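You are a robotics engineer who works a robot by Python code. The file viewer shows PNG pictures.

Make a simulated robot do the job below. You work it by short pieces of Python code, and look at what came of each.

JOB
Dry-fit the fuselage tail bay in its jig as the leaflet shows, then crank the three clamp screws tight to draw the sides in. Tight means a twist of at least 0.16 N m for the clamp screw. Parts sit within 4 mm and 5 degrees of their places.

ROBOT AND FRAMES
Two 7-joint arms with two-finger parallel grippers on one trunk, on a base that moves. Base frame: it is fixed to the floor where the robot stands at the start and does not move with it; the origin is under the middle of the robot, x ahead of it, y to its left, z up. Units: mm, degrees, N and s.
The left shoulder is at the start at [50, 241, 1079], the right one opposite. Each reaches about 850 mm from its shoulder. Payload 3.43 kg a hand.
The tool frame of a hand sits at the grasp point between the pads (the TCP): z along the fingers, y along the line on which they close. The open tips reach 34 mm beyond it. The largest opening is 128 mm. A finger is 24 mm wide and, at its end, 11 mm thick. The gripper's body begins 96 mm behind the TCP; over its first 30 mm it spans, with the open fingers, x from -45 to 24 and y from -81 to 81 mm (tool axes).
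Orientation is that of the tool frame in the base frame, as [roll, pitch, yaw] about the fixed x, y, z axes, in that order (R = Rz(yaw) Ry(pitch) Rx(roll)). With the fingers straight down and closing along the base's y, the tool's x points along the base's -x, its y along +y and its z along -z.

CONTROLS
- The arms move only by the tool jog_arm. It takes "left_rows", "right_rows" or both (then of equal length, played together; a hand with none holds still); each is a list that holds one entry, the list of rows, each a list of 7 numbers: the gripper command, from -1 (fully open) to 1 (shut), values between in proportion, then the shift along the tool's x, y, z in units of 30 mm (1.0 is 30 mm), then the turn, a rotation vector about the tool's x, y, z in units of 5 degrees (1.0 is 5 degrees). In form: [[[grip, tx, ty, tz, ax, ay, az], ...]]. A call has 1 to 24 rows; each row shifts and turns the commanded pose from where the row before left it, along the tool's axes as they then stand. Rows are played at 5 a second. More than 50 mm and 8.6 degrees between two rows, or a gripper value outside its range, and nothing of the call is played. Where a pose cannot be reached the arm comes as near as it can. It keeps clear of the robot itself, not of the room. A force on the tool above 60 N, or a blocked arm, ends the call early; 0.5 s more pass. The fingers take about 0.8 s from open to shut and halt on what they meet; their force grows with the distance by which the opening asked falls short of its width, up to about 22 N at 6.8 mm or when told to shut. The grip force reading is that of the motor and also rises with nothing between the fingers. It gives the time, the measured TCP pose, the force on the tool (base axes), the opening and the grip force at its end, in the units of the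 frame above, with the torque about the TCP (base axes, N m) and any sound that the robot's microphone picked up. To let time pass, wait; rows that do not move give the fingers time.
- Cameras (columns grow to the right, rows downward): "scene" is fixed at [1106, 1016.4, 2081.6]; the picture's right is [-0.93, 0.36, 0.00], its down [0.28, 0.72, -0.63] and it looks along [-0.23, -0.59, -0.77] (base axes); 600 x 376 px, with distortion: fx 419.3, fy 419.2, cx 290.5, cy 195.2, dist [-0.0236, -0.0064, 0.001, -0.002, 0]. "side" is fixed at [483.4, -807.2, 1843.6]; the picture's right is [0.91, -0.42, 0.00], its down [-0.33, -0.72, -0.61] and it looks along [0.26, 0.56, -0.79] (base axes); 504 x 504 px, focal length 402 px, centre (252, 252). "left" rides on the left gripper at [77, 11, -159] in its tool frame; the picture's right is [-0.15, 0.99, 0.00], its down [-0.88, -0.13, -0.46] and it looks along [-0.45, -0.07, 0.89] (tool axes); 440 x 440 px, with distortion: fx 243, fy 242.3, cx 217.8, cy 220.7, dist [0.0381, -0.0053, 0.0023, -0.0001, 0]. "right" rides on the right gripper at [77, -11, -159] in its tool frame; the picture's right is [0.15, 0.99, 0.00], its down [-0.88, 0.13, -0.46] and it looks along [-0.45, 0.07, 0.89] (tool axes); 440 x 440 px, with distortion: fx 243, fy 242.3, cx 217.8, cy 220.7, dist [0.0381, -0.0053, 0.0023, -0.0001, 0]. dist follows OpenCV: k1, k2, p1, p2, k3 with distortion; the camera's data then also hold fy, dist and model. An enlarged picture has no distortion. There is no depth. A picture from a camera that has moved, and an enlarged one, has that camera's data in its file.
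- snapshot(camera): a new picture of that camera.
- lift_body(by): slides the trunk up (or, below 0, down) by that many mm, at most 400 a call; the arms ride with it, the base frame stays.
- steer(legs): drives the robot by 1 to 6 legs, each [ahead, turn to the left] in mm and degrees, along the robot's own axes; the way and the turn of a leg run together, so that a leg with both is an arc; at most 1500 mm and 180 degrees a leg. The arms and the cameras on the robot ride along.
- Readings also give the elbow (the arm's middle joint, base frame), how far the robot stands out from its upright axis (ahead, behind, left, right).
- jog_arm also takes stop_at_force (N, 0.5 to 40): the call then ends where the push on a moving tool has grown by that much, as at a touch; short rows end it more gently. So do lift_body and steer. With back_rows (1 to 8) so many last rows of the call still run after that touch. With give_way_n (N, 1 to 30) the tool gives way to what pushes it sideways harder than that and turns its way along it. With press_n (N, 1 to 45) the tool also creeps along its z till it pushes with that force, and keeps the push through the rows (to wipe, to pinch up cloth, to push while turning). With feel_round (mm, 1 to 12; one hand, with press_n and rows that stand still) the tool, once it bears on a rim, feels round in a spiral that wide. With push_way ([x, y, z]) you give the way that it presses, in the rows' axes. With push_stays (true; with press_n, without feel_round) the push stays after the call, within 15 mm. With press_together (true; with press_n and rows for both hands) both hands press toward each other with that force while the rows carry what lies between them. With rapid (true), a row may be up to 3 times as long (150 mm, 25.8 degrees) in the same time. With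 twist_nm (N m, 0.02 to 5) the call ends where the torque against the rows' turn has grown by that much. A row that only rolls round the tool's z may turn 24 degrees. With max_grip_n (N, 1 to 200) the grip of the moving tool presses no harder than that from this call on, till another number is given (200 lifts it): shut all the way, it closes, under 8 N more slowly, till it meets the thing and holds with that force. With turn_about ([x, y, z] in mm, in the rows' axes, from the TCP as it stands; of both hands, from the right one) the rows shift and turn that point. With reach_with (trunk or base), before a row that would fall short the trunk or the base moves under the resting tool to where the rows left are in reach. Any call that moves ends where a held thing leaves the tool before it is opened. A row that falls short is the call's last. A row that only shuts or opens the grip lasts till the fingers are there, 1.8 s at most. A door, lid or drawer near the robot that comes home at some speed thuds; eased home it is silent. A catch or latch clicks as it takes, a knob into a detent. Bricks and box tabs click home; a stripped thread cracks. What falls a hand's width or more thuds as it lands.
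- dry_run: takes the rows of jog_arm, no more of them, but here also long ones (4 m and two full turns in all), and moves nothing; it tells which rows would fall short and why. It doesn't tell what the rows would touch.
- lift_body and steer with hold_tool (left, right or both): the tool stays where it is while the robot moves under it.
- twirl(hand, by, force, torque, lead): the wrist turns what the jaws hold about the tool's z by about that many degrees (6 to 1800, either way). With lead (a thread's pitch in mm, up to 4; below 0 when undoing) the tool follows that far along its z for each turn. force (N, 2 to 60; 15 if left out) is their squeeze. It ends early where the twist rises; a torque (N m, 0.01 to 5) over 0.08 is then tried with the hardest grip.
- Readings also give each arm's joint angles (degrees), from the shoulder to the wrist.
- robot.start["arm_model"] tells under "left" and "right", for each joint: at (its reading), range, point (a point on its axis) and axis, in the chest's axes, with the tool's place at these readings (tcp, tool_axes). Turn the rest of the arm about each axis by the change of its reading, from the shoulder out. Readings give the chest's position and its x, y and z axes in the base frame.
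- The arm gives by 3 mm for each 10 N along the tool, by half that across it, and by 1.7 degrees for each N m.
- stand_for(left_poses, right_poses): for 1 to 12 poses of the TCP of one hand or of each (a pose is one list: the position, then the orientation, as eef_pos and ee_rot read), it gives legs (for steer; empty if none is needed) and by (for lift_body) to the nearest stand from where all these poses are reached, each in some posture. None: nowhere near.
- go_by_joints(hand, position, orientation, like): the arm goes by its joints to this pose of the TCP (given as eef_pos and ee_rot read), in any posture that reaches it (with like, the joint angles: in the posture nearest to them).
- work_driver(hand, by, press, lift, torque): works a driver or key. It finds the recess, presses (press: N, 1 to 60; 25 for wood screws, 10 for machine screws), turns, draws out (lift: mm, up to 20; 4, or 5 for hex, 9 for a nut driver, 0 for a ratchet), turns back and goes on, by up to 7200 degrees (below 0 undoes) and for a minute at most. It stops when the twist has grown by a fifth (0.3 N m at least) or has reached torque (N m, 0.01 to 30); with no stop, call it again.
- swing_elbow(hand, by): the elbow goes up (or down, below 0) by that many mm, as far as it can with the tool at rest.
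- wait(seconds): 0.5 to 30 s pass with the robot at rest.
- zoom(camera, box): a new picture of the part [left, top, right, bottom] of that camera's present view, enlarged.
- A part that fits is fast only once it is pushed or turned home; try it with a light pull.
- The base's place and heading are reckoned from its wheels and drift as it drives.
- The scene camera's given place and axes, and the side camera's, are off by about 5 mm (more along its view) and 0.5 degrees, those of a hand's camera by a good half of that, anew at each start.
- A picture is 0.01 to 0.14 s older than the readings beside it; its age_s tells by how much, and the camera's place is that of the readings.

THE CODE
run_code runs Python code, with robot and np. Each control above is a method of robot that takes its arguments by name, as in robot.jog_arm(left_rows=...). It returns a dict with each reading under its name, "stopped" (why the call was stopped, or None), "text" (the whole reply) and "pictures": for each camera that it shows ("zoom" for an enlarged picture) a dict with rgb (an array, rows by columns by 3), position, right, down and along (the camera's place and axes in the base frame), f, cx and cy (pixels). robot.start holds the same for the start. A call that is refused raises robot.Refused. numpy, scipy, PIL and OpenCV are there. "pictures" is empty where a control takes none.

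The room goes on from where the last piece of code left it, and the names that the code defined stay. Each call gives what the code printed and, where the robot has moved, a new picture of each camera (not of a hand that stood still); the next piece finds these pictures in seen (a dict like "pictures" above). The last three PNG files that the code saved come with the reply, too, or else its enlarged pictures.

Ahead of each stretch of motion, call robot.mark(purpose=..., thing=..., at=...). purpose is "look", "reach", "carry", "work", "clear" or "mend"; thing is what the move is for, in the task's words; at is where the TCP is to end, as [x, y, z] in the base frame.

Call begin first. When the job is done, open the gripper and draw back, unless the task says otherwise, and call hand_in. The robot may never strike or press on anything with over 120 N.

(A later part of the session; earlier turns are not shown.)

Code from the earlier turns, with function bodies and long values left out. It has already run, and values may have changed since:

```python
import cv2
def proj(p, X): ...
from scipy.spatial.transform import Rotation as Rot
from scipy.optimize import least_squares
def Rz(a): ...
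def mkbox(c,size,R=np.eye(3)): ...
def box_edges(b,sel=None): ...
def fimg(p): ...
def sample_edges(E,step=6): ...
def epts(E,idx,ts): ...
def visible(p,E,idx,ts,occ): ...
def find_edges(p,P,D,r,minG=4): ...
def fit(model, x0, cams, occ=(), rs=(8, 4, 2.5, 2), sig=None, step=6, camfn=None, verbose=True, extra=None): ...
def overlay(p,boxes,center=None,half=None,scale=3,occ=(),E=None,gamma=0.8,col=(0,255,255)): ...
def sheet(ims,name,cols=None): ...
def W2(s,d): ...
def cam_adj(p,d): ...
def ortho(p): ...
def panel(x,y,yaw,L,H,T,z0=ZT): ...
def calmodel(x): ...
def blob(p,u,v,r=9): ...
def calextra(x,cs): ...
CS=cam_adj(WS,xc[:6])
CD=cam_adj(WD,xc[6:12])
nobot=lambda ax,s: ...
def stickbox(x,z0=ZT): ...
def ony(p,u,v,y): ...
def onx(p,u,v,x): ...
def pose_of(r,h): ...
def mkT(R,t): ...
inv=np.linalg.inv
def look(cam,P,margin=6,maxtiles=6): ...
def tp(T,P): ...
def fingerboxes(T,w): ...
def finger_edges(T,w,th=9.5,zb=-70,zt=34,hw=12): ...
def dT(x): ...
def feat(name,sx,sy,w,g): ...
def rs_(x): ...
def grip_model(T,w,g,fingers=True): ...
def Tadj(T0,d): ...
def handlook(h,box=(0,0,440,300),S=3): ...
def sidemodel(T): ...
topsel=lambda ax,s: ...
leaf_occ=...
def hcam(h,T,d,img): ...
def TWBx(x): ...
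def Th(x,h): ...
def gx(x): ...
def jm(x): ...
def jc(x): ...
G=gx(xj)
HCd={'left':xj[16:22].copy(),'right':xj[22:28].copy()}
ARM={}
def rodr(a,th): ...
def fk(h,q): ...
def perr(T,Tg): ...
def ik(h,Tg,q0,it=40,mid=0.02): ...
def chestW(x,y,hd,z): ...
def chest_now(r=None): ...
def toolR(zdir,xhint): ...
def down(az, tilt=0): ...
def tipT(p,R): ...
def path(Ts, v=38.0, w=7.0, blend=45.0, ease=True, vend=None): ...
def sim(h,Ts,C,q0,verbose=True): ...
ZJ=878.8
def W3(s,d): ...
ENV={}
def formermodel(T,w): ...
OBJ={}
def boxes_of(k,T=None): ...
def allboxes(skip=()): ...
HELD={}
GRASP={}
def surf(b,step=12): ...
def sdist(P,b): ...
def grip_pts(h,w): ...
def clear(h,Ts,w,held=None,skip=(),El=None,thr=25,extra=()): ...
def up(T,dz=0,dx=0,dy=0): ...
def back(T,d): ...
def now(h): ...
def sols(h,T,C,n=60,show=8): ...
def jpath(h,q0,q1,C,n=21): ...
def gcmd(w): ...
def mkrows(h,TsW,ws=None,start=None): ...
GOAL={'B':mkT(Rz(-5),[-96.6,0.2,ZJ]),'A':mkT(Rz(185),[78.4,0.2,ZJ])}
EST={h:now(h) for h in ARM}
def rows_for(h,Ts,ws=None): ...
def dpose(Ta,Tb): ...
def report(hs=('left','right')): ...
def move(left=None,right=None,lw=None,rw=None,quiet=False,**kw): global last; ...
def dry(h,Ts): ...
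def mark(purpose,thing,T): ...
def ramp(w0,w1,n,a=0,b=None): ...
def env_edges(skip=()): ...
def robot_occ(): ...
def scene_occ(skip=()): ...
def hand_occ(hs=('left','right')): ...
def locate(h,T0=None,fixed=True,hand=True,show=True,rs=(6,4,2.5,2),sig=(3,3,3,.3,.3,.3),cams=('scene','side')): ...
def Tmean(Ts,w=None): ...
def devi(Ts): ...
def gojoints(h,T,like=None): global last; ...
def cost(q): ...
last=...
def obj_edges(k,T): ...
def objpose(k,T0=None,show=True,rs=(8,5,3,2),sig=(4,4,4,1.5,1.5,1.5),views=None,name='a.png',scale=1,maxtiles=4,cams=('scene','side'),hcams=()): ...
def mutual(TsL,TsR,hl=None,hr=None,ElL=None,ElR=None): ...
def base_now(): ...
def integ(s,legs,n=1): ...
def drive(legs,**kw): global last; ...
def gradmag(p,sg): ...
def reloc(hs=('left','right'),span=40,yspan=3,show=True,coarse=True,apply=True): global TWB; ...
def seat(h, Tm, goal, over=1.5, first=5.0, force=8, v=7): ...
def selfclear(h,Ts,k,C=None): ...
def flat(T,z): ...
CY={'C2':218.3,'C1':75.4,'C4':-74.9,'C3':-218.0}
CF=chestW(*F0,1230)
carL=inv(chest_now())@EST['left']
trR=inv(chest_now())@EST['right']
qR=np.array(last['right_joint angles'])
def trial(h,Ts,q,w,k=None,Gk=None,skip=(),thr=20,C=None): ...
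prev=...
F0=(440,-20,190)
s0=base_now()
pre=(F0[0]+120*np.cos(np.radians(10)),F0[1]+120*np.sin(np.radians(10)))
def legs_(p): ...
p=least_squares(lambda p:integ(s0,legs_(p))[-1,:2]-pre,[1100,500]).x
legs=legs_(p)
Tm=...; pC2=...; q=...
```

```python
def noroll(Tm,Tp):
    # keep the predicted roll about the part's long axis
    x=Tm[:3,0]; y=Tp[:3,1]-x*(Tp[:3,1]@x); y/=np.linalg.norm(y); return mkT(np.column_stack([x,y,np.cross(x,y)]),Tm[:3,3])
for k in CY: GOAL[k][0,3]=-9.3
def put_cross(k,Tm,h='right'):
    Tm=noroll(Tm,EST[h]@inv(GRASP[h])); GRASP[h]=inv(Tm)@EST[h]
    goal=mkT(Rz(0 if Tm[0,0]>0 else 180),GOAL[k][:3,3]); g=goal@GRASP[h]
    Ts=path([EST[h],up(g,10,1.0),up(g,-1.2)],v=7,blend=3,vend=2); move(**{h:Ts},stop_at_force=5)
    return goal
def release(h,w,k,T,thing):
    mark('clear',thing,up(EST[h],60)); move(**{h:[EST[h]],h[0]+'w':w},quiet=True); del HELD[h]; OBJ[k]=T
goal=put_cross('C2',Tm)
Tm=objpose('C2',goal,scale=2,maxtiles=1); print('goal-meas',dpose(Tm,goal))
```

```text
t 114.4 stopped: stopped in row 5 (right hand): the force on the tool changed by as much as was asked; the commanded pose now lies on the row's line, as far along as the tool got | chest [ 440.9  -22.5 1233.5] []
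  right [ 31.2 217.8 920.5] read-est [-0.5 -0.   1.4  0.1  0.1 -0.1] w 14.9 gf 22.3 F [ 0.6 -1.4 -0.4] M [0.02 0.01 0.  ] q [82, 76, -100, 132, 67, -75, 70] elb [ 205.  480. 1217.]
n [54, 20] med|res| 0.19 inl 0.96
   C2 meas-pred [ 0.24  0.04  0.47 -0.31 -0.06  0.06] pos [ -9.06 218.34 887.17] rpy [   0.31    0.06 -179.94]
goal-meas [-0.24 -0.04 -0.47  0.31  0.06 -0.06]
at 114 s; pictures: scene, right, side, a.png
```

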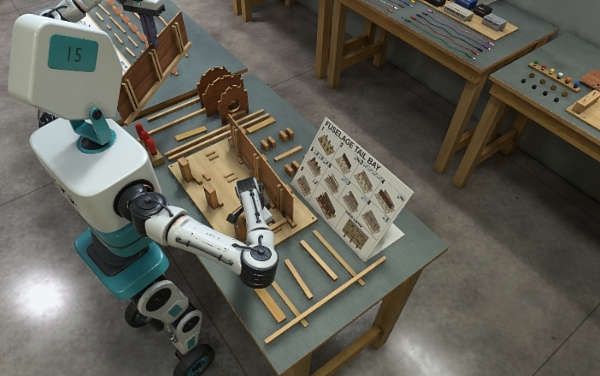

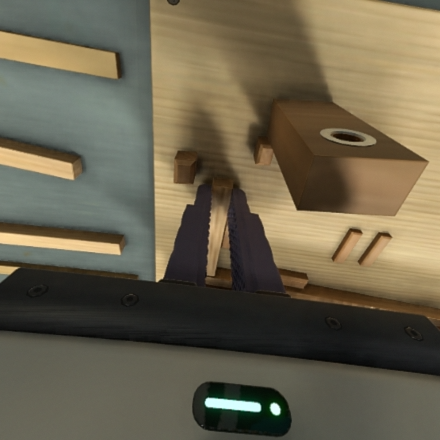

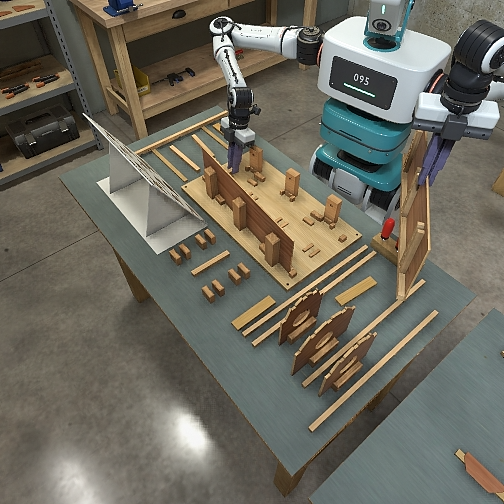

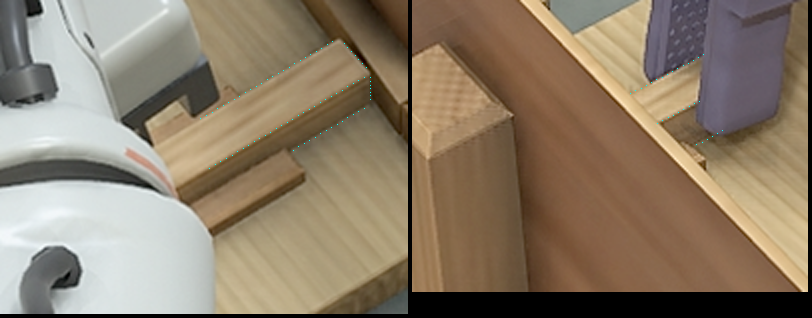

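```python
def locate2(h,T0=None,rs=(5,3,2.5,2),sig=(2,2,2,.25,.25,.25),show=True,cams=('scene','side'),hand=True):
    # one fit of the hand's pose to the fixed cameras (gripper edges) and to its own camera (table edges)
    T0=EST[h] if T0 is None else T0; w=last[h+'_width']
    other=hand_occ([k for k in ARM if k!=h]); P=tp(T0,[[x,y,z] for x in (-30,30) for y in (-70,70) for z in (-120,36)])
    V=[look(c,P,margin=4,maxtiles=2) for c in cams]; [fimg(p) for p in V]
    Ee=env_edges(); so=scene_occ(); occF=so+robot_occ()+other
    ie,te=sample_edges(Ee,4); Pe,De=epts(Ee,ie,te)
    if hand: img=handlook(h,(0,0,440,290),S=2); fimg(img)
    x=np.zeros(6)
    for r in rs:
        T=Tadj(T0,x); Eg,Bg=grip_model(T,w,G); ig,tg=sample_edges(Eg,1.5); Pg,Dg=epts(Eg,ig,tg); Pl=tp(inv(T),Pg); obs=[]
        for p in V:
            ii=np.where(visible(p,Eg,ig,tg,occF+Bg))[0]
            if len(ii): q,n,ok=find_edges(p,Pg[ii],Dg[ii],r); obs.append((p,ii[ok],q[ok],n[ok]))
        oh=None
        if hand:
            occH=so+other+grip_model(T,w+1,G)[1]+[mkbox(tp(T,[0,0,-110]),[50,135,32],T[:3,:3])]
            p=hcam(h,T,HCd[h],img); ii=np.where(visible(p,Ee,ie,te,occH))[0]
            if len(ii): q,n,ok=find_edges(p,Pe[ii],De[ii],r); oh=(ii[ok],q[ok],n[ok])
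        def res(x):
            T=Tadj(T0,x); out=[((proj(p,tp(T,Pl[ii]))-q)*n).sum(1)*0.6 for p,ii,q,n in obs if len(ii)]
            if oh is not None and len(oh[0]): out.append(((proj(hcam(h,T,HCd[h],img),Pe[oh[0]])-oh[1])*oh[2]).sum(1))
            return np.concatenate(out)
        f=res(x); wt=1/np.sqrt(1+(f/max(0.5,r/4))**2)
        for _ in range(3):
            x=least_squares(lambda x:np.r_[res(x)*wt,x/np.array(sig)*2.0],x).x; f=res(x); wt=1/np.sqrt(1+(f/max(0.5,r/4))**2)
    T=Tadj(T0,x); print('  ',h,'true-est',x,'n',[len(o[1]) for o in obs],0 if oh is None else len(oh[0]),'inl %.2f'%np.mean(np.abs(f)<1),'| read-true',dpose(T,now(h))[:3])
    if show:
        Eg,Bg=grip_model(T,w,G); ims=[overlay(p,Bg,E=Eg,scale=1,occ=occF,gamma=0.65) for p in V]
        if hand: ims.append(cv2.resize(overlay(hcam(h,T,HCd[h],img),[],E=Ee,scale=1,occ=occH,gamma=0.7),None,fx=0.8,fy=0.8,interpolation=cv2.INTER_AREA))
        sheet(ims,'a.png')
    return T
release('right',26,'C2',goal,'shortest cross member')
CF=chest_now()
g=tipT(tp(OBJ['C4'],[35,0,-8+5]),down(264.2,0)); e=EST['right']
Ts=path([e,up(e,60),up(g,85),up(g,28)]); q,El=trial('right',Ts,last['right_joint angles'],28,thr=25)
mark('reach','cross member, 156 mm',g)
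if dry('right',Ts+[g]):
    move(right=Ts,rw=ramp(26,34,len(Ts),3,6)); EST['right']=locate2('right')
```

```text
right rows 17 maxerr 0.0 margin [ 81.  46.  49.  11.  74.  28. 103.] end q [ 82. 100. -96. 105.  88. -76. -68.] elbow z min 1221
   near: fing-stop11 4.5@0, fing-C2 7.7@0, fing-C4 18.3@16, fing-g218-1 18.4@0, fing-g2181 18.4@0, fing-jig 20.9@0
dry: every row is in reach
t 119.9 stopped: None | chest [ 440.7  -21.1 1230.8] []
  right [ 37.6 454.2 927.9] read-est [-1.  -0.1 -0.1 -0.2  0.4  0.1] w 34.2 gf 0.1 F [0.  0.1 0.7] M [-0.01  0.02  0.03] q [81, 100, -94, 105, 88, -76, -68] elb [ 325.  514. 1236.]
   right true-est [ 1.38  0.57  0.35 -0.02  0.2  -0.22] n [213, 446] 422 inl 0.98 | read-true [-2.38 -0.66 -0.44]
at 120 s; pictures: scene, right, side, a.png
```

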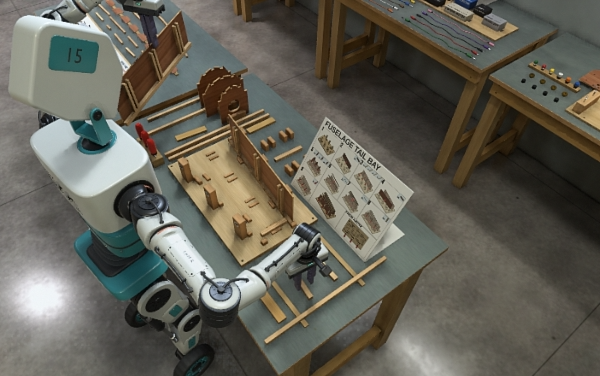

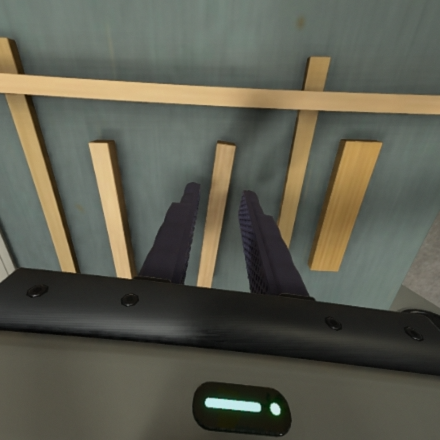

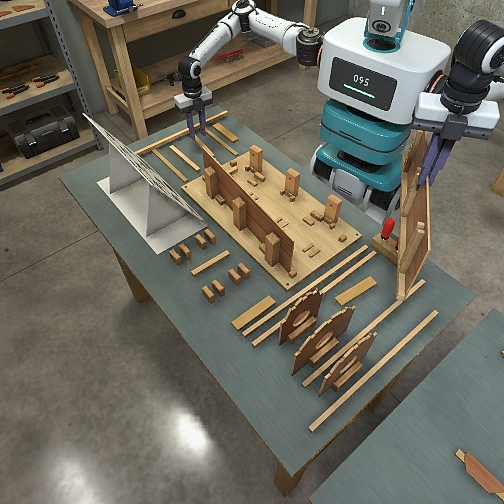

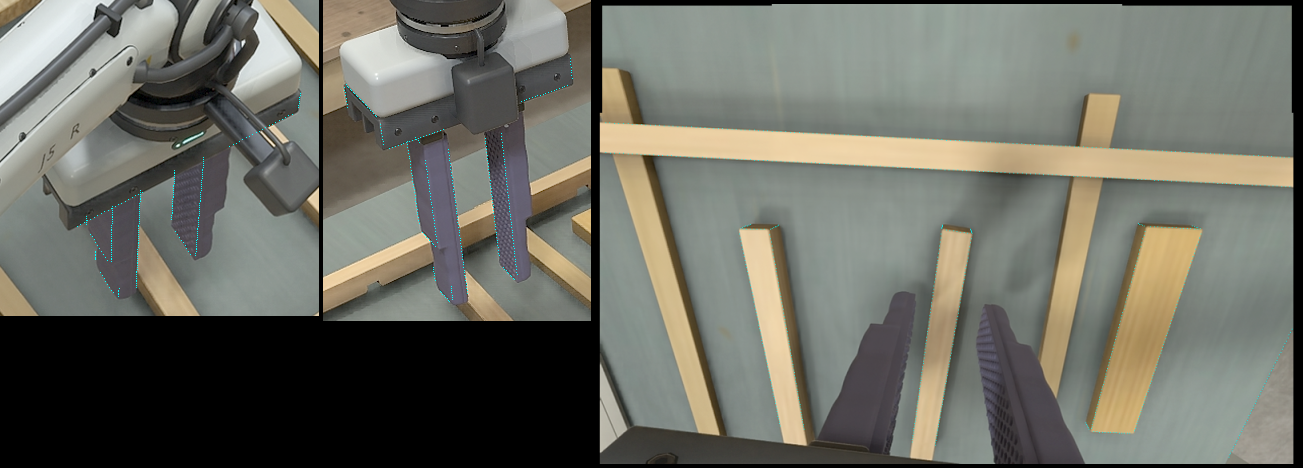

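```python
def grab(h,k,g,wmin,wmax,v=18):
    move(**{h:path([EST[h],g],v=v)},quiet=True); move(**{h:[g],h[0]+'w':0},quiet=True)
    ok=wmin<last[h+'_width']<wmax; print('grip',last[h+'_width'],last[h+'_grip_force'],last[h+'_wrist_force'],ok)
    if ok: HELD[h]=k; GRASP[h]=inv(OBJ[k])@g
    return ok
Gk=inv(OBJ['C4'])@g; p=mkT(Rz(0),GOAL['C4'][:3,3])@Gk
TsC=path([g,up(g,125),mkT(down(200),[65,170,p[2,3]+122]),up(p,118,12),up(p,17,3)],vend=3.5); q,El=trial('right',TsC,last['right_joint angles'],16,'C4',Gk,thr=25); mutual([EST['left']],TsC,'A',None,None,El)
if grab('right','C4',g,13,17) and dry('right',TsC+[p]):
    mark('carry','cross member, 156 mm',p)
    move(right=TsC); Tm=objpose('C4',EST['right']@inv(GRASP['right']),scale=2,maxtiles=1); print('goal-meas',Tm[:3,3]-GOAL['C4'][:3,3])
```

```text
right rows 24 maxerr 0.0 margin [78. 40. 51. 13. 68. 17. 79.] end q [ 84.  17. -94.  98.  83. -85.  92.] elbow z min 1199
   near: held-B 4.0@23, held-g-75-1 10.1@23, held-g-751 10.1@23, fing-g-75-1 16.3@23, fing-g-751 16.3@23, held-table 17.0@0, held-jig 17.1@23, fing-table 21.8@0, fing-jig 22.0@23, held-fpost1 24.1@16, held-fpost2 24.2@12
   hands apart (213, 20)
grip 15.2 21.9 [0.3, -0.5, 0.7] True
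dry: every row is in reach
t 127.1 stopped: None | chest [ 439.9  -23.  1230.6] []
  right [ 30.8 -75.2 934. ] read-est [ 2.1 -0.3 -0.7  0.2  0.2  0.4] w 15.2 gf 22.6 F [-0.6 -0.7 -0.2] M [-0.03  0.03  0.02] q [86, 17, -97, 98, 85, -83, 92] elb [  39.  220. 1208.]
n [0, 77] med|res| 0.27 inl 0.80
   C4 meas-pred [ 1.07 -0.42 -1.29  3.04 -0.26  0.26] pos [ -5.23 -75.32 902.41] rpy [ 3.04 -0.27  0.25]
goal-meas [ 4.07 -0.42 15.71]
at 127 s; pictures: scene, right, side, a.png
```

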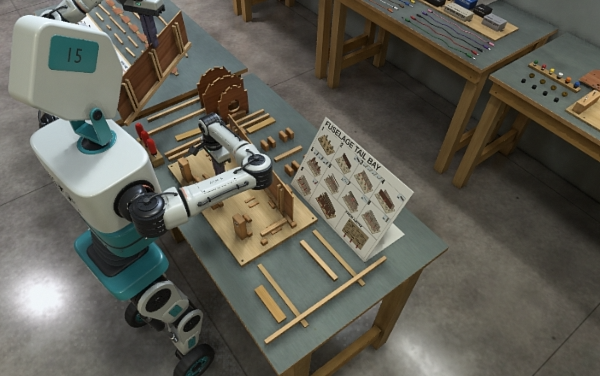

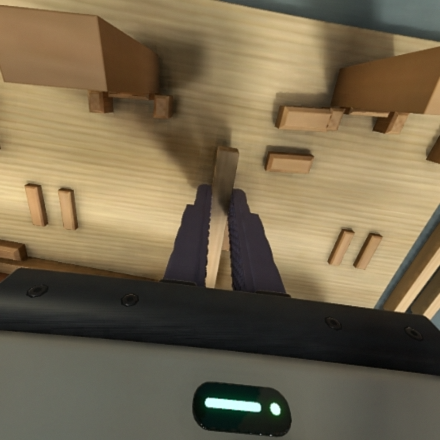

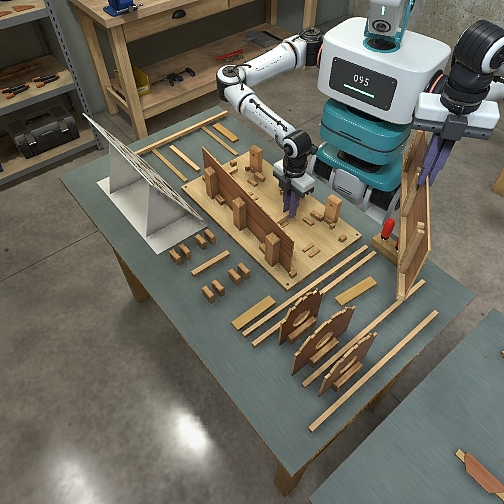

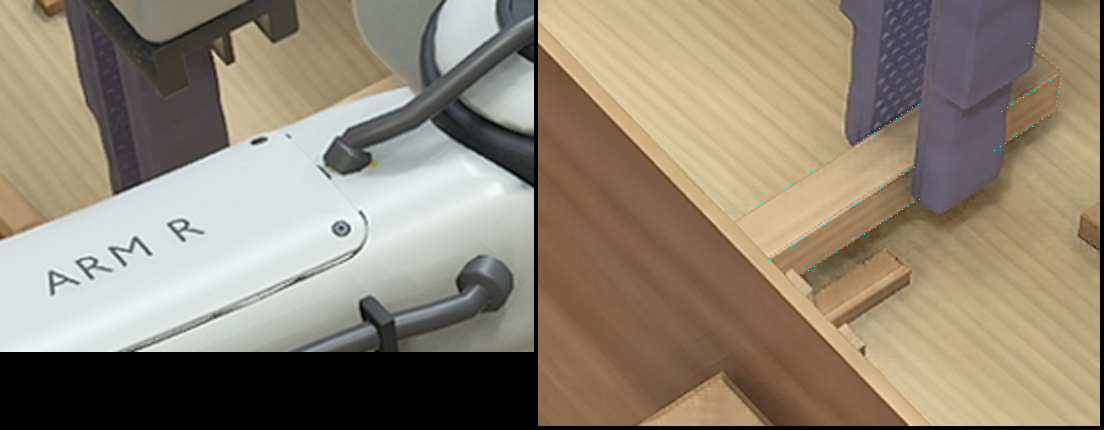

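```python
JE=[]; JB={}
def shear(a): return np.array([[1,np.tan(np.radians(a)),0],[0,1,0],[0,0,1.]])
post_occ=[ENV['fpost%d'%i] for i in range(3)]+[ENV['rpost%d'%i] for i in range(3)]
def fitblock(name,c,size,M):
    def mdl(x):
        b=(np.array([x[0],x[1],ZJ+x[4]/2]),np.abs(np.array(x[2:5]))/2,M); return box_edges(b),[(b[0],b[1]*0.95,np.eye(3))]
    x=fit(mdl,[*c,*size],[CS,CD],occ=post_occ+leaf_occ,rs=(3,2.5,2),sig=[.5,.5,.5,.5,1],step=1.5,verbose=False); JB[name]=(x,M); return x,mdl(x)[0]
for y in (-218,-75,75,218):
    o=[]
    for s in (-1,1):
        x,E=fitblock('g%d%d'%(y,s),[-10,y+s*13.8+0.2],[39.5,10,5],np.eye(3)); JE+=E; o.append(x)
    print('guides',y,'slot %.1f..%.1f'%(o[0][1]+o[0][3]/2,o[1][1]-o[1][3]/2),'centre %.2f'%((o[0][1]+o[1][1])/2),'x %.1f h %.1f'%(o[0][0],o[0][4]))
for y in (-128,128):
    x,E=fitblock('fi%d'%y,[61.5-0.0875*y-7,y],[14,35.5,9],shear(-5)); JE+=E; print('front inner',y,x,'face at y=0: %.2f'%(x[0]+x[2]/2+0.0875*x[1]))
    x,E=fitblock('fo%d'%y,[81.8-0.0875*y+8,y],[16,35.5,16],shear(-5)); print('front outer',y,x,'face at y=0: %.2f'%(x[0]-x[2]/2+0.0875*x[1]))
    x,E=fitblock('ri%d'%y,[-81.9+0.0875*y+7,y],[14,35.5,9],shear(5)); print('rear inner',y,x,'face at y=0: %.2f'%(x[0]-x[2]/2-0.0875*x[1]))
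for s in (-1,1):
    x,E=fitblock('stop%d'%s,[-10+83-0.0875*s*248,s*248.7],[19.5,15,15],shear(-5)); JE+=E; print('stop',s,x,'face %.2f'%(x[1]-s*x[3]/2))
for i,y in enumerate((-170,0,170)):
    x,E=fitblock('rp%d'%i,[-99.1+0.0875*y-14,y],[27.5,35.5,107],shear(5)) if False else (None,None)
    def mdl(x):
        b=(np.array([x[0],x[1],ZJ+x[4]/2]),np.abs(np.array(x[2:5]))/2,shear(5)); return box_edges(b),[(b[0],b[1]*0.9,np.eye(3))]
    x=fit(mdl,[-99.1+0.0875*y-14,y,27.5,35.5,106],[CS,CD],occ=leaf_occ,rs=(4,2.5,2),sig=[.5,.5,.5,.5,2],step=2,verbose=False); print('rear post',y,x,'face at y=0: %.2f'%(x[0]+x[2]/2-0.0875*x[1]))
_env0=env_edges
def env_edges(skip=()): return _env0(skip)+JE
T=locate2('right'); Tm=T@inv(GRASP['right']); print('member-goal',Tm[:3,3]-GOAL['C4'][:3,3],Rot.from_matrix(Tm[:3,:3]).as_euler('xyz',degrees=True))
```

```text
guides -218 slot -226.5..-209.4 centre -217.93 x -9.9 h 5.6
guides -75 slot -83.5..-66.5 centre -75.00 x -9.9 h 5.9
guides 75 slot 66.6..83.7 centre 75.16 x -9.9 h 5.7
guides 218 slot 209.4..226.6 centre 217.96 x -9.9 h 6.0
front inner -128 [  65.55 -128.08   14.61   36.13    9.25] face at y=0: 61.65
front outer -128 [ 100.44 -128.1    15.56   36.03   16.41] face at y=0: 81.45
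rear inner -128 [ -85.57 -127.29   14.7    35.15    9.23] face at y=0: -81.79
front inner 128 [ 43.28 127.97  14.33  36.01   8.93] face at y=0: 61.64
front outer 128 [ 78.25 127.87  15.22  35.78  15.99] face at y=0: 81.82
rear inner 128 [-63.08 128.16  14.72  36.18   9.34] face at y=0: -81.66
stop -1 [  94.93 -248.46   20.1    15.38   15.92] face -240.77
stop 1 [ 51.37 248.39  19.86  15.18  16.42] face 240.80
rear post -170 [-128.02 -170.14   27.94   35.88  106.23] face at y=0: -99.17
rear post 0 [-113.07    0.13   27.69   35.87  106.31] face at y=0: -99.23
rear post 170 [-98.06 170.04  27.71  35.91 106.41] face at y=0: -99.08
   right true-est [ 1.02 -0.86 -1.17  0.19  0.2   0.28] n [26, 334] 396 inl 0.94 | read-true [1.06 0.56 0.5 ]
member-goal [ 3.91 -0.93 15.95] [0.19 0.2  0.28]
at 127 s; pictures: a.png
```

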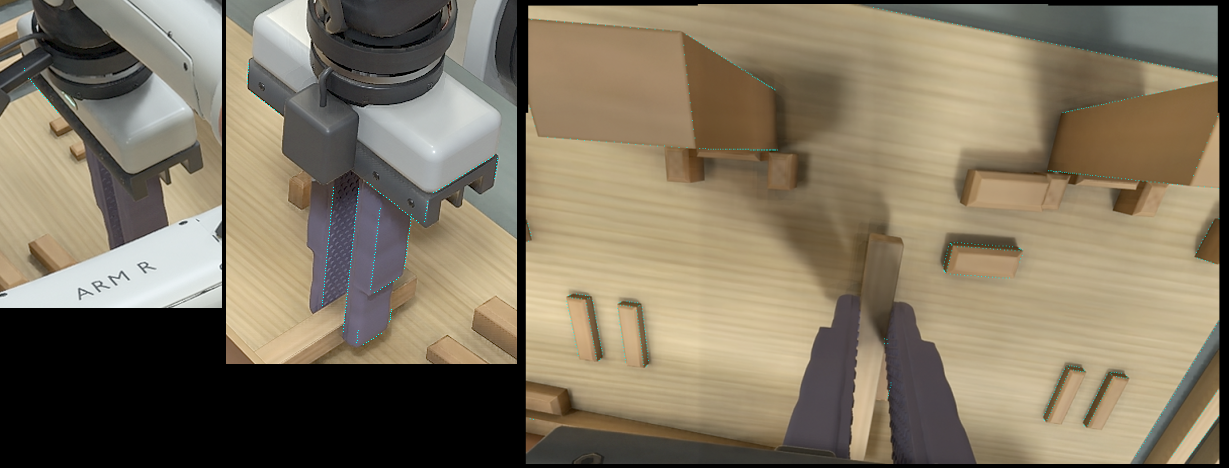

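```python
CY={'C2':218.0,'C1':75.1,'C4':-75.0,'C3':-218.0}
for k,y in CY.items(): GOAL[k][1,3]=y
EST['right']=T
goal=put_cross('C4',Tm)
zz=(EST['right']@inv(GRASP['right']))[2,3]-goal[2,3]; print('height over goal',zz)
if zz<1.5:
    release('right',26,'C4',goal,'cross member, 156 mm')
    g=tipT(tp(OBJ['C3'],[35,0,-8+5]),down(271.2,0)); e=EST['right']
    Ts=path([e,up(e,75),mkT(down(225),[15,230,e[2,3]+80]),up(g,95),up(g,28)]); q,El=trial('right',Ts,last['right_joint angles'],28,thr=25)
    mark('reach','longest cross member',g)
    if dry('right',Ts+[g]):
        move(right=Ts,rw=ramp(26,34,len(Ts),3,6)); EST['right']=locate2('right',show=False)
        Tm=objpose('C4',goal,scale=2,maxtiles=1); print('goal-meas',dpose(Tm,goal))
```

```text
t 128.4 stopped: None | chest [ 440.   -23.  1230.6] []
  right [ 25.7 -74.2 918.5] read-est [-0.   0.8  2.  -0.   0.  -0.2] w 15.2 gf 22.0 F [1.2 0.  0.7] M [ 0.04  0.11 -0.04] q [84, 17, -97, 97, 84, -82, 91] elb [  41.  221. 1201.]
height over goal -1.2000000000000455
right rows 20 maxerr 0.0 margin [77. 40. 50. 23. 73. 26. 81.] end q [ 85.  81. -96.  85.  90. -78. -77.] elbow z min 1208
   near: fing-C4 7.6@0, fing-g-75-1 13.5@0, fing-g-751 13.5@0, fing-C3 18.3@19, fing-jig 20.1@0, fing-fi-128 23.6@0
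dry: every row is in reach
t 133.7 stopped: None | chest [ 441.3  -21.8 1233.9] []
  right [-60.2 438.2 928.4] read-est [ 0.8  0.4  0.5 -0.3  0.1 -0.1] w 34.2 gf 0.2 F [-1.2 -0.2  0.6] M [-0.02 -0.01  0.  ] q [86, 81, -98, 86, 91, -78, -77] elb [ 231.  497. 1227.]
   right true-est [ 1.74  0.47  0.61 -0.16 -0.15 -0.19] n [227, 425] 283 inl 0.99 | read-true [-0.92 -0.08 -0.09]
n [149, 84] med|res| 0.18 inl 0.97
   C4 meas-pred [-0.78  0.01 -0.55 -0.26 -0.19  0.03] pos [-10.08 -74.99 886.15] rpy [-0.26 -0.19  0.03]
goal-meas [ 0.78 -0.01  0.55  0.26  0.19 -0.03]
at 134 s; pictures: scene, right, side, a.png
```

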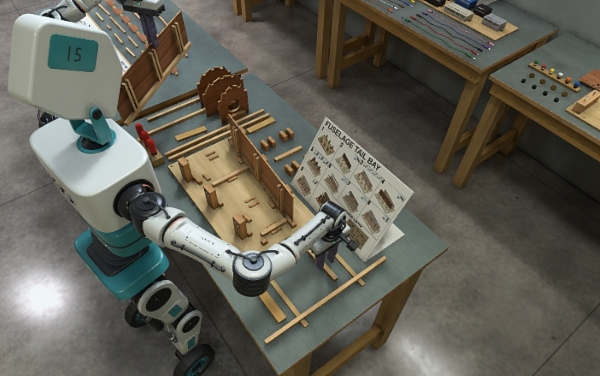

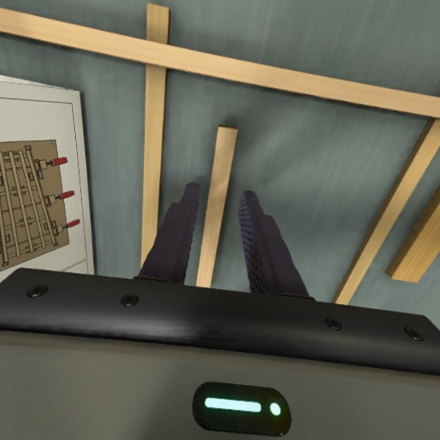

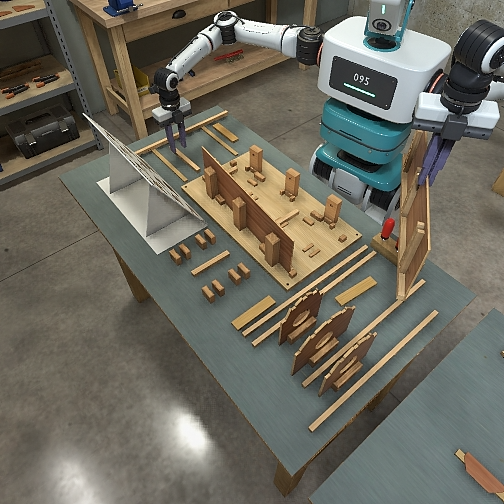

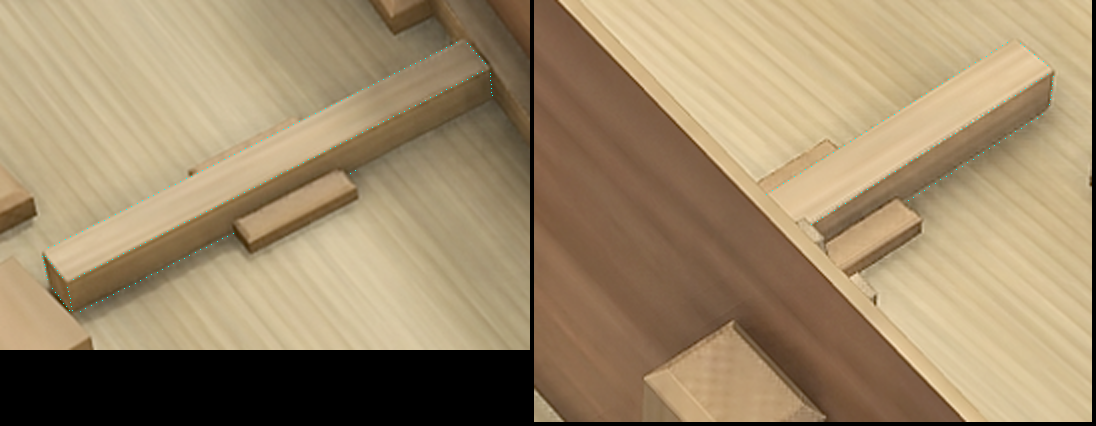

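```python
OBJ['C4']=flat(Tm,ZJ+7.9)
Gk=inv(OBJ['C3'])@g; p=mkT(Rz(0),GOAL['C3'][:3,3])@Gk
TsC=path([g,up(g,110,15),mkT(down(215),[75,230,p[2,3]+125]),mkT(down(180),[62,-20,p[2,3]+125]),up(p,120,14),up(p,17,3)],vend=3.5); q,El=trial('right',TsC,last['right_joint angles'],16,'C3',Gk,thr=25); mutual([EST['left']],TsC,'A',None,None,El)
if dry('right',[g]+TsC+[p]) and grab('right','C3',g,13,17):
    mark('carry','longest cross member',p)
    move(right=TsC); T=locate2('right'); Tm=T@inv(GRASP['right']); print('member-goal',Tm[:3,3]-GOAL['C3'][:3,3],Rot.from_matrix(Tm[:3,:3]).as_euler('xyz',degrees=True))
    Tm2=objpose('C3',Tm,show=False,maxtiles=1)
```

```text
right rows 28 maxerr 0.0 margin [72. 12. 48. 11. 66. 19. 75.] end q [ 87. -11. -99.  66.  91. -81.  87.] elbow z min 1215
   near: held-B 4.0@27, held-g-218-1 10.1@27, held-g-2181 10.1@27, held-stop-11 15.4@27, fing-g-218-1 16.3@27, fing-g-2181 16.3@27, held-table 16.7@0, held-jig 17.1@27, held-stop-1-1 17.3@27, held-cblk0-1 19.9@27, fing-table 21.5@0, fing-jig 22.0@27
   hands apart (95, 24)
dry: every row is in reach
grip 15.0 21.9 [0.3, 0.0, 0.4] True
t 142.2 stopped: None | chest [ 441.6  -21.8 1234. ] []
  right [  29.3 -217.8  932. ] read-est [ 0.6  0.2 -2.7 -0.2 -0.   0.4] w 15.0 gf 22.2 F [ 0.1 -0.8 -0.9] M [0.01 0.03 0.  ] q [87, -10, -100, 66, 92, -81, 86] elb [  69.   76. 1218.]
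   right true-est [ 0.02  0.72 -1.26 -0.12 -0.03  0.23] n [29, 384] 615 inl 0.96 | read-true [ 0.56 -0.47 -1.41]
member-goal [ 3.04  0.51 15.72] [-0.12 -0.03  0.23]
n [0, 98] med|res| 0.19 inl 0.95
   C3 meas-pred [-0.3   1.06 -0.92 -0.29 -2.01 -0.84] pos [  -6.57 -216.43  901.5 ] rpy [-0.41 -2.04 -0.61]
at 142 s; pictures: scene, right, side, a.png
```

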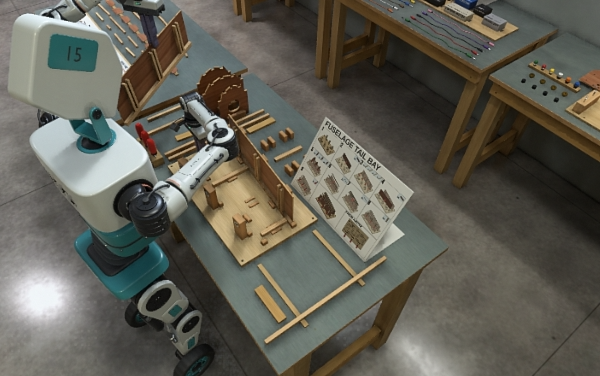

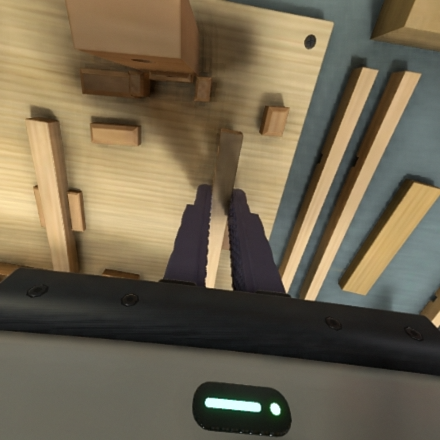

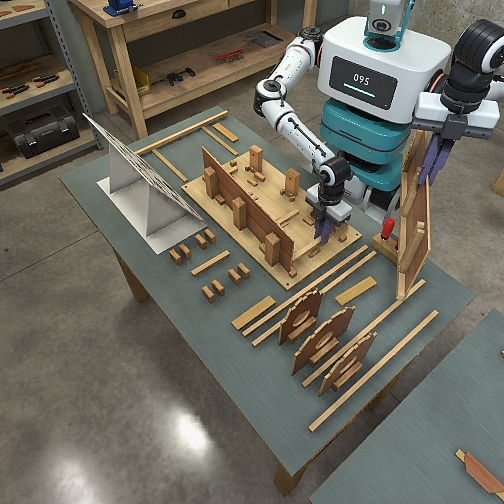

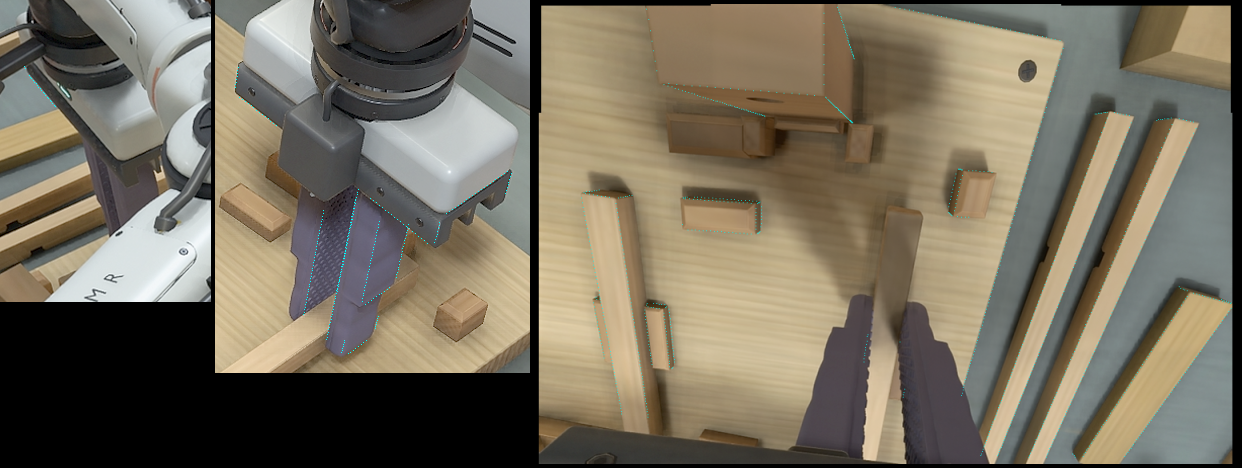

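```python
EST['right']=T
goal=put_cross('C3',Tm)
zz=(EST['right']@inv(GRASP['right']))[2,3]-goal[2,3]; print('height over goal',zz)
if zz<1.5:
    release('right',26,'C3',goal,'longest cross member')
    g=tipT(tp(OBJ['C1'],[47,0,-8+7]),down(178.54,14)@Rz(180)); e=EST['right']
    Ts=path([e,up(e,70,0,15),mkT(down(235),[0,-120,1105]),mkT(down(178.54,10)@Rz(-150),[-150,-65,1105]),up(g,150),up(g,30)],w=8); q,El=trial('right',Ts+[g],last['right_joint angles'],30,thr=35); mutual([EST['left']],Ts,'A',None,None,El)
    dry('right',Ts+[g]); print(El[-1].round(0))
```

```text
t 143.8 stopped: stopped in row 4 (right hand): the force on the tool changed by as much as was asked; the commanded pose now lies on the row's line, as far along as the tool got | chest [ 441.4  -21.8 1233.5] []
  right [  23.8 -218.6  917.7] read-est [ 0.6 -0.5 -1.4 -0.1  0.   0.2] w 15.0 gf 22.4 F [-0.   0.4  0.1] M [ 0.01  0.03 -0.02] q [86, -11, -100, 64, 90, -80, 86] elb [  70.   74. 1207.]
height over goal 1.6000369661481955
at 144 s; pictures: scene, right, side
```

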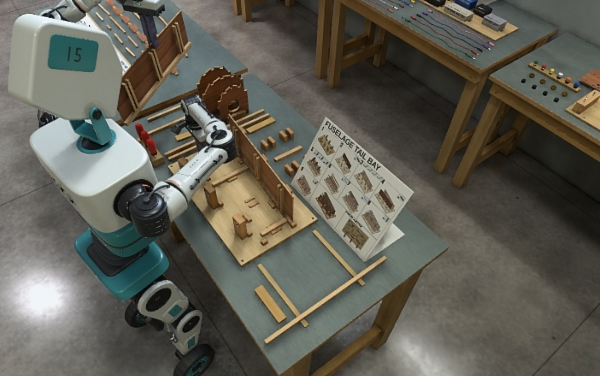

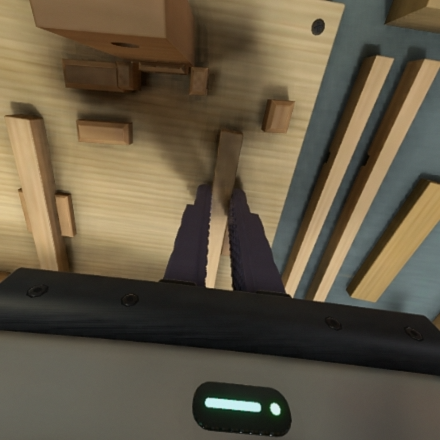

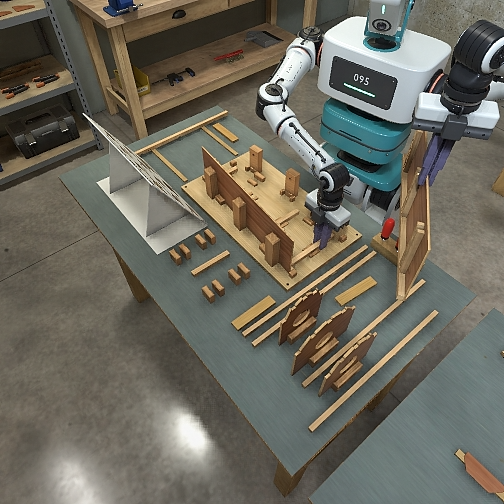

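```python
release('right',26,'C3',goal,'longest cross member')
g=tipT(tp(OBJ['C1'],[47,0,-8+7]),down(178.54,14)@Rz(180)); e=EST['right']
Ts=path([e,up(e,70,0,15),mkT(down(235),[0,-120,1105]),mkT(down(178.54,10)@Rz(-150),[-150,-65,1105]),up(g,150),up(g,30)],w=8); q,El=trial('right',Ts+[g],last['right_joint angles'],30,thr=35); mutual([EST['left']],Ts,'A',None,None,El)
dry('right',Ts+[g]); print(El[-1].round(0))
sheet([np.zeros((8,8,3),np.uint8)],'a.png')
```

```text
right rows 31 maxerr 0.0 margin [67. 13. 48. 42. 63. 17. 47.] end q [  82.    4.  -98.   44.   79.  -70. -125.] elbow z min 1189
   near: fing-table 4.3@30, fing-C3 7.1@0, fing-C1 7.3@30, fing-g-218-1 14.7@0, fing-g-2181 14.9@0, fing-jig 21.7@0, body-rpost1 29.4@30, body-B 29.4@30, fing-rack025 33.9@30
   hands apart (109, 0)
dry: every row is in reach
[[ 348.  206. 1234.]
 [  45.  155. 1189.]
 [-157.  -59. 1129.]]
at 145 s; pictures: scene, right, side, a.png
```

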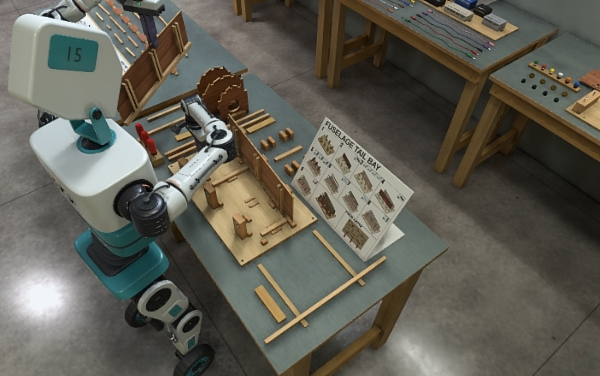

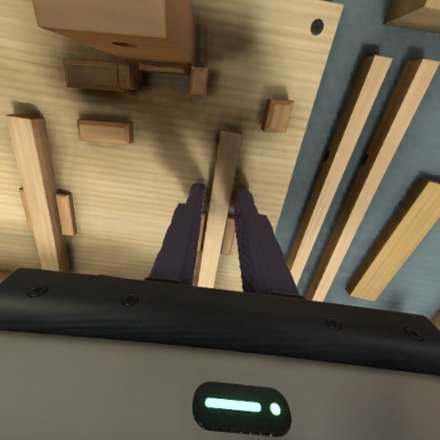

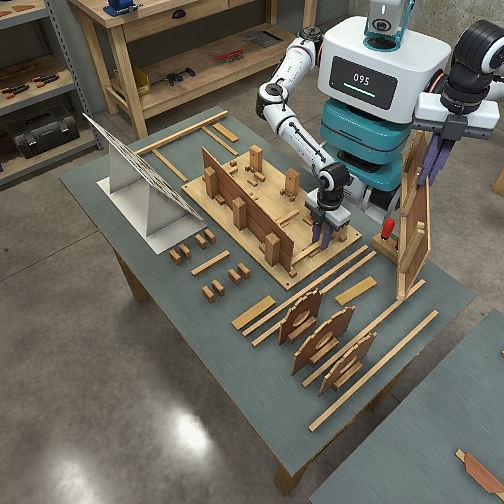

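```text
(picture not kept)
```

```python
mark('reach','cross member, 129 mm',g)
move(right=Ts,rw=ramp(26,34,len(Ts),3,6)); EST['right']=locate2('right')
Tm=objpose('C3',OBJ['C3'],show=False,maxtiles=1)
```

```text
t 151.6 stopped: None | chest [ 441.4  -21.8 1233.9] []
  right [-211.8  -58.8  929.4] read-est [ 2.6 -0.9 -1.  -0.1 -0.3  0.4] w 34.0 gf 0.1 F [ 1.3 -0.3  0. ] M [-0.01 -0.01 -0.01] q [84, 6, -95, 47, 78, -74, -125] elb [  40.  162. 1199.]
   right true-est [ 2.32 -1.64 -1.44  0.02 -0.23  0.16] n [266, 412] 135 inl 0.95 | read-true [0.31 0.74 0.45]
n [0, 126] med|res| 0.09 inl 0.99
   C3 meas-pred [-0.46 -0.15 -1.43 -1.15  0.06 -0.34] pos [  -9.76 -218.15  885.27] rpy [-1.15  0.06 -0.34]
at 152 s; pictures: scene, right, side, a.png
```

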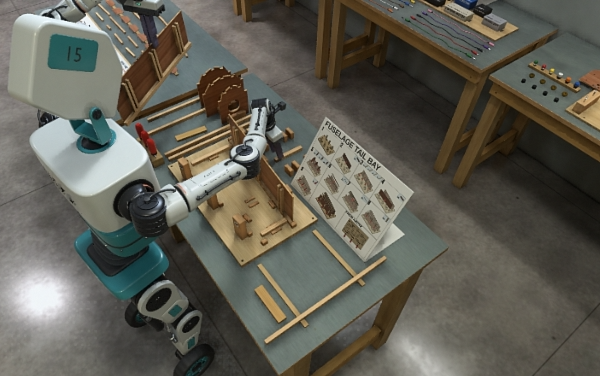

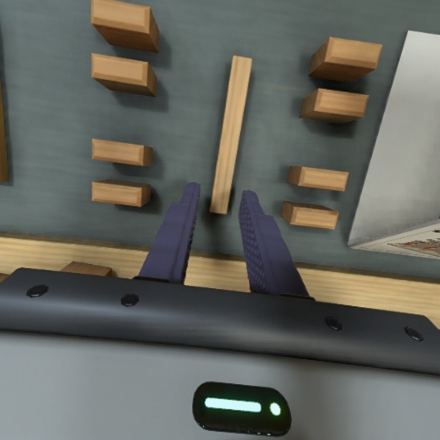

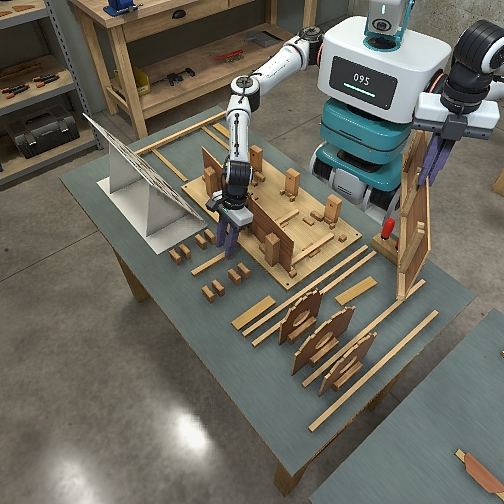

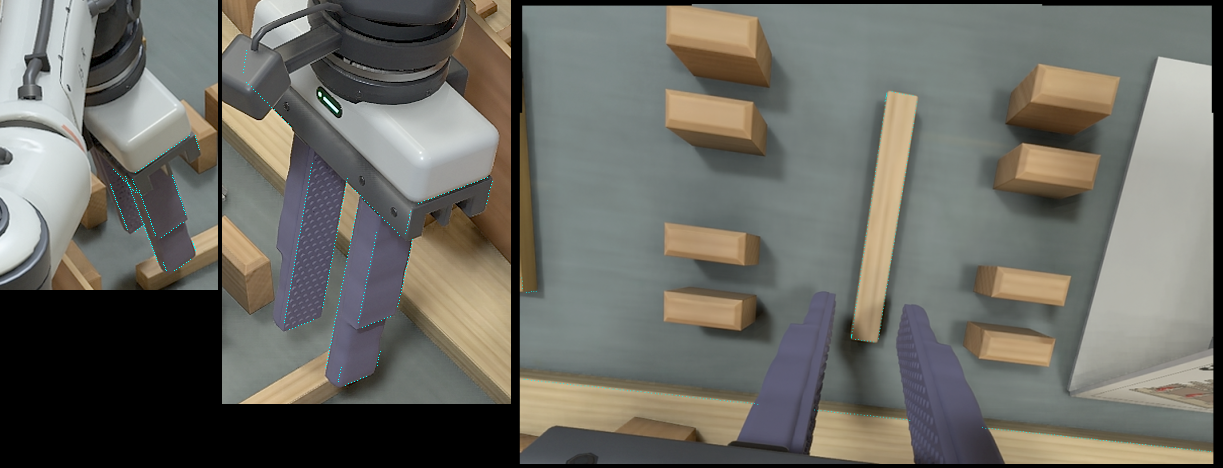

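```python
Gk=inv(OBJ['C1'])@g; p=mkT(Rz(0),GOAL['C1'][:3,3])@Gk
TsC=path([g,up(g,200),up(p,185,22,-20),up(p,17,3)],vend=3.5); q,El=trial('right',TsC,last['right_joint angles'],16,'C1',Gk,thr=25)
if dry('right',[g]+TsC+[p]) and grab('right','C1',g,13,17):
    mark('carry','cross member, 129 mm',p)
    move(right=TsC); T=locate2('right'); Tm=T@inv(GRASP['right']); print('member-goal',Tm[:3,3]-GOAL['C1'][:3,3],Rot.from_matrix(Tm[:3,:3]).as_euler('xyz',degrees=True))
    Tm2=objpose('C1',Tm,name='b.png',scale=2,maxtiles=1)
```

```text
right rows 20 maxerr 0.0 margin [65. 28. 44. 10. 70. 19. 45.] end q [  87.   46. -103.  132.   65.  -83.  -80.] elbow z min 1193
   near: held-B 4.1@19, held-g75-1 10.1@19, held-g751 10.1@19, held-table 16.5@0, held-jig 17.1@19, fing-fi128 18.9@19, fing-table 20.4@0, fing-jig 21.1@19, fing-fo128 24.8@19
dry: every row is in reach
grip 14.9 21.9 [-0.3, 0.5, 1.0] True
t 158.0 stopped: None | chest [ 441.5  -22.  1232.1] []
  right [ 47.9  75.5 936. ] read-est [-1.   0.4  0.3 -0.3 -0.   0.2] w 14.9 gf 22.3 F [ 0.1 -0.8  0.1] M [ 0.01  0.02 -0.02] q [87, 46, -102, 132, 65, -83, -81] elb [  86.  372. 1215.]
   right true-est [-0.35  0.57  0.37 -0.05 -0.02  0.05] n [385] 534 inl 0.93 | read-true [-0.67 -0.2  -0.03]
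member-goal [ 2.66  0.49 17.35] [-0.05 -0.02  0.05]
n [0, 57] med|res| 0.32 inl 0.86
   C1 meas-pred [-0.    1.05 -0.56  3.72  0.09 -0.04] pos [ -6.64  76.64 903.49] rpy [3.66 0.07 0.01]
at 158 s; pictures: scene, right, side, a.png, b.png
```

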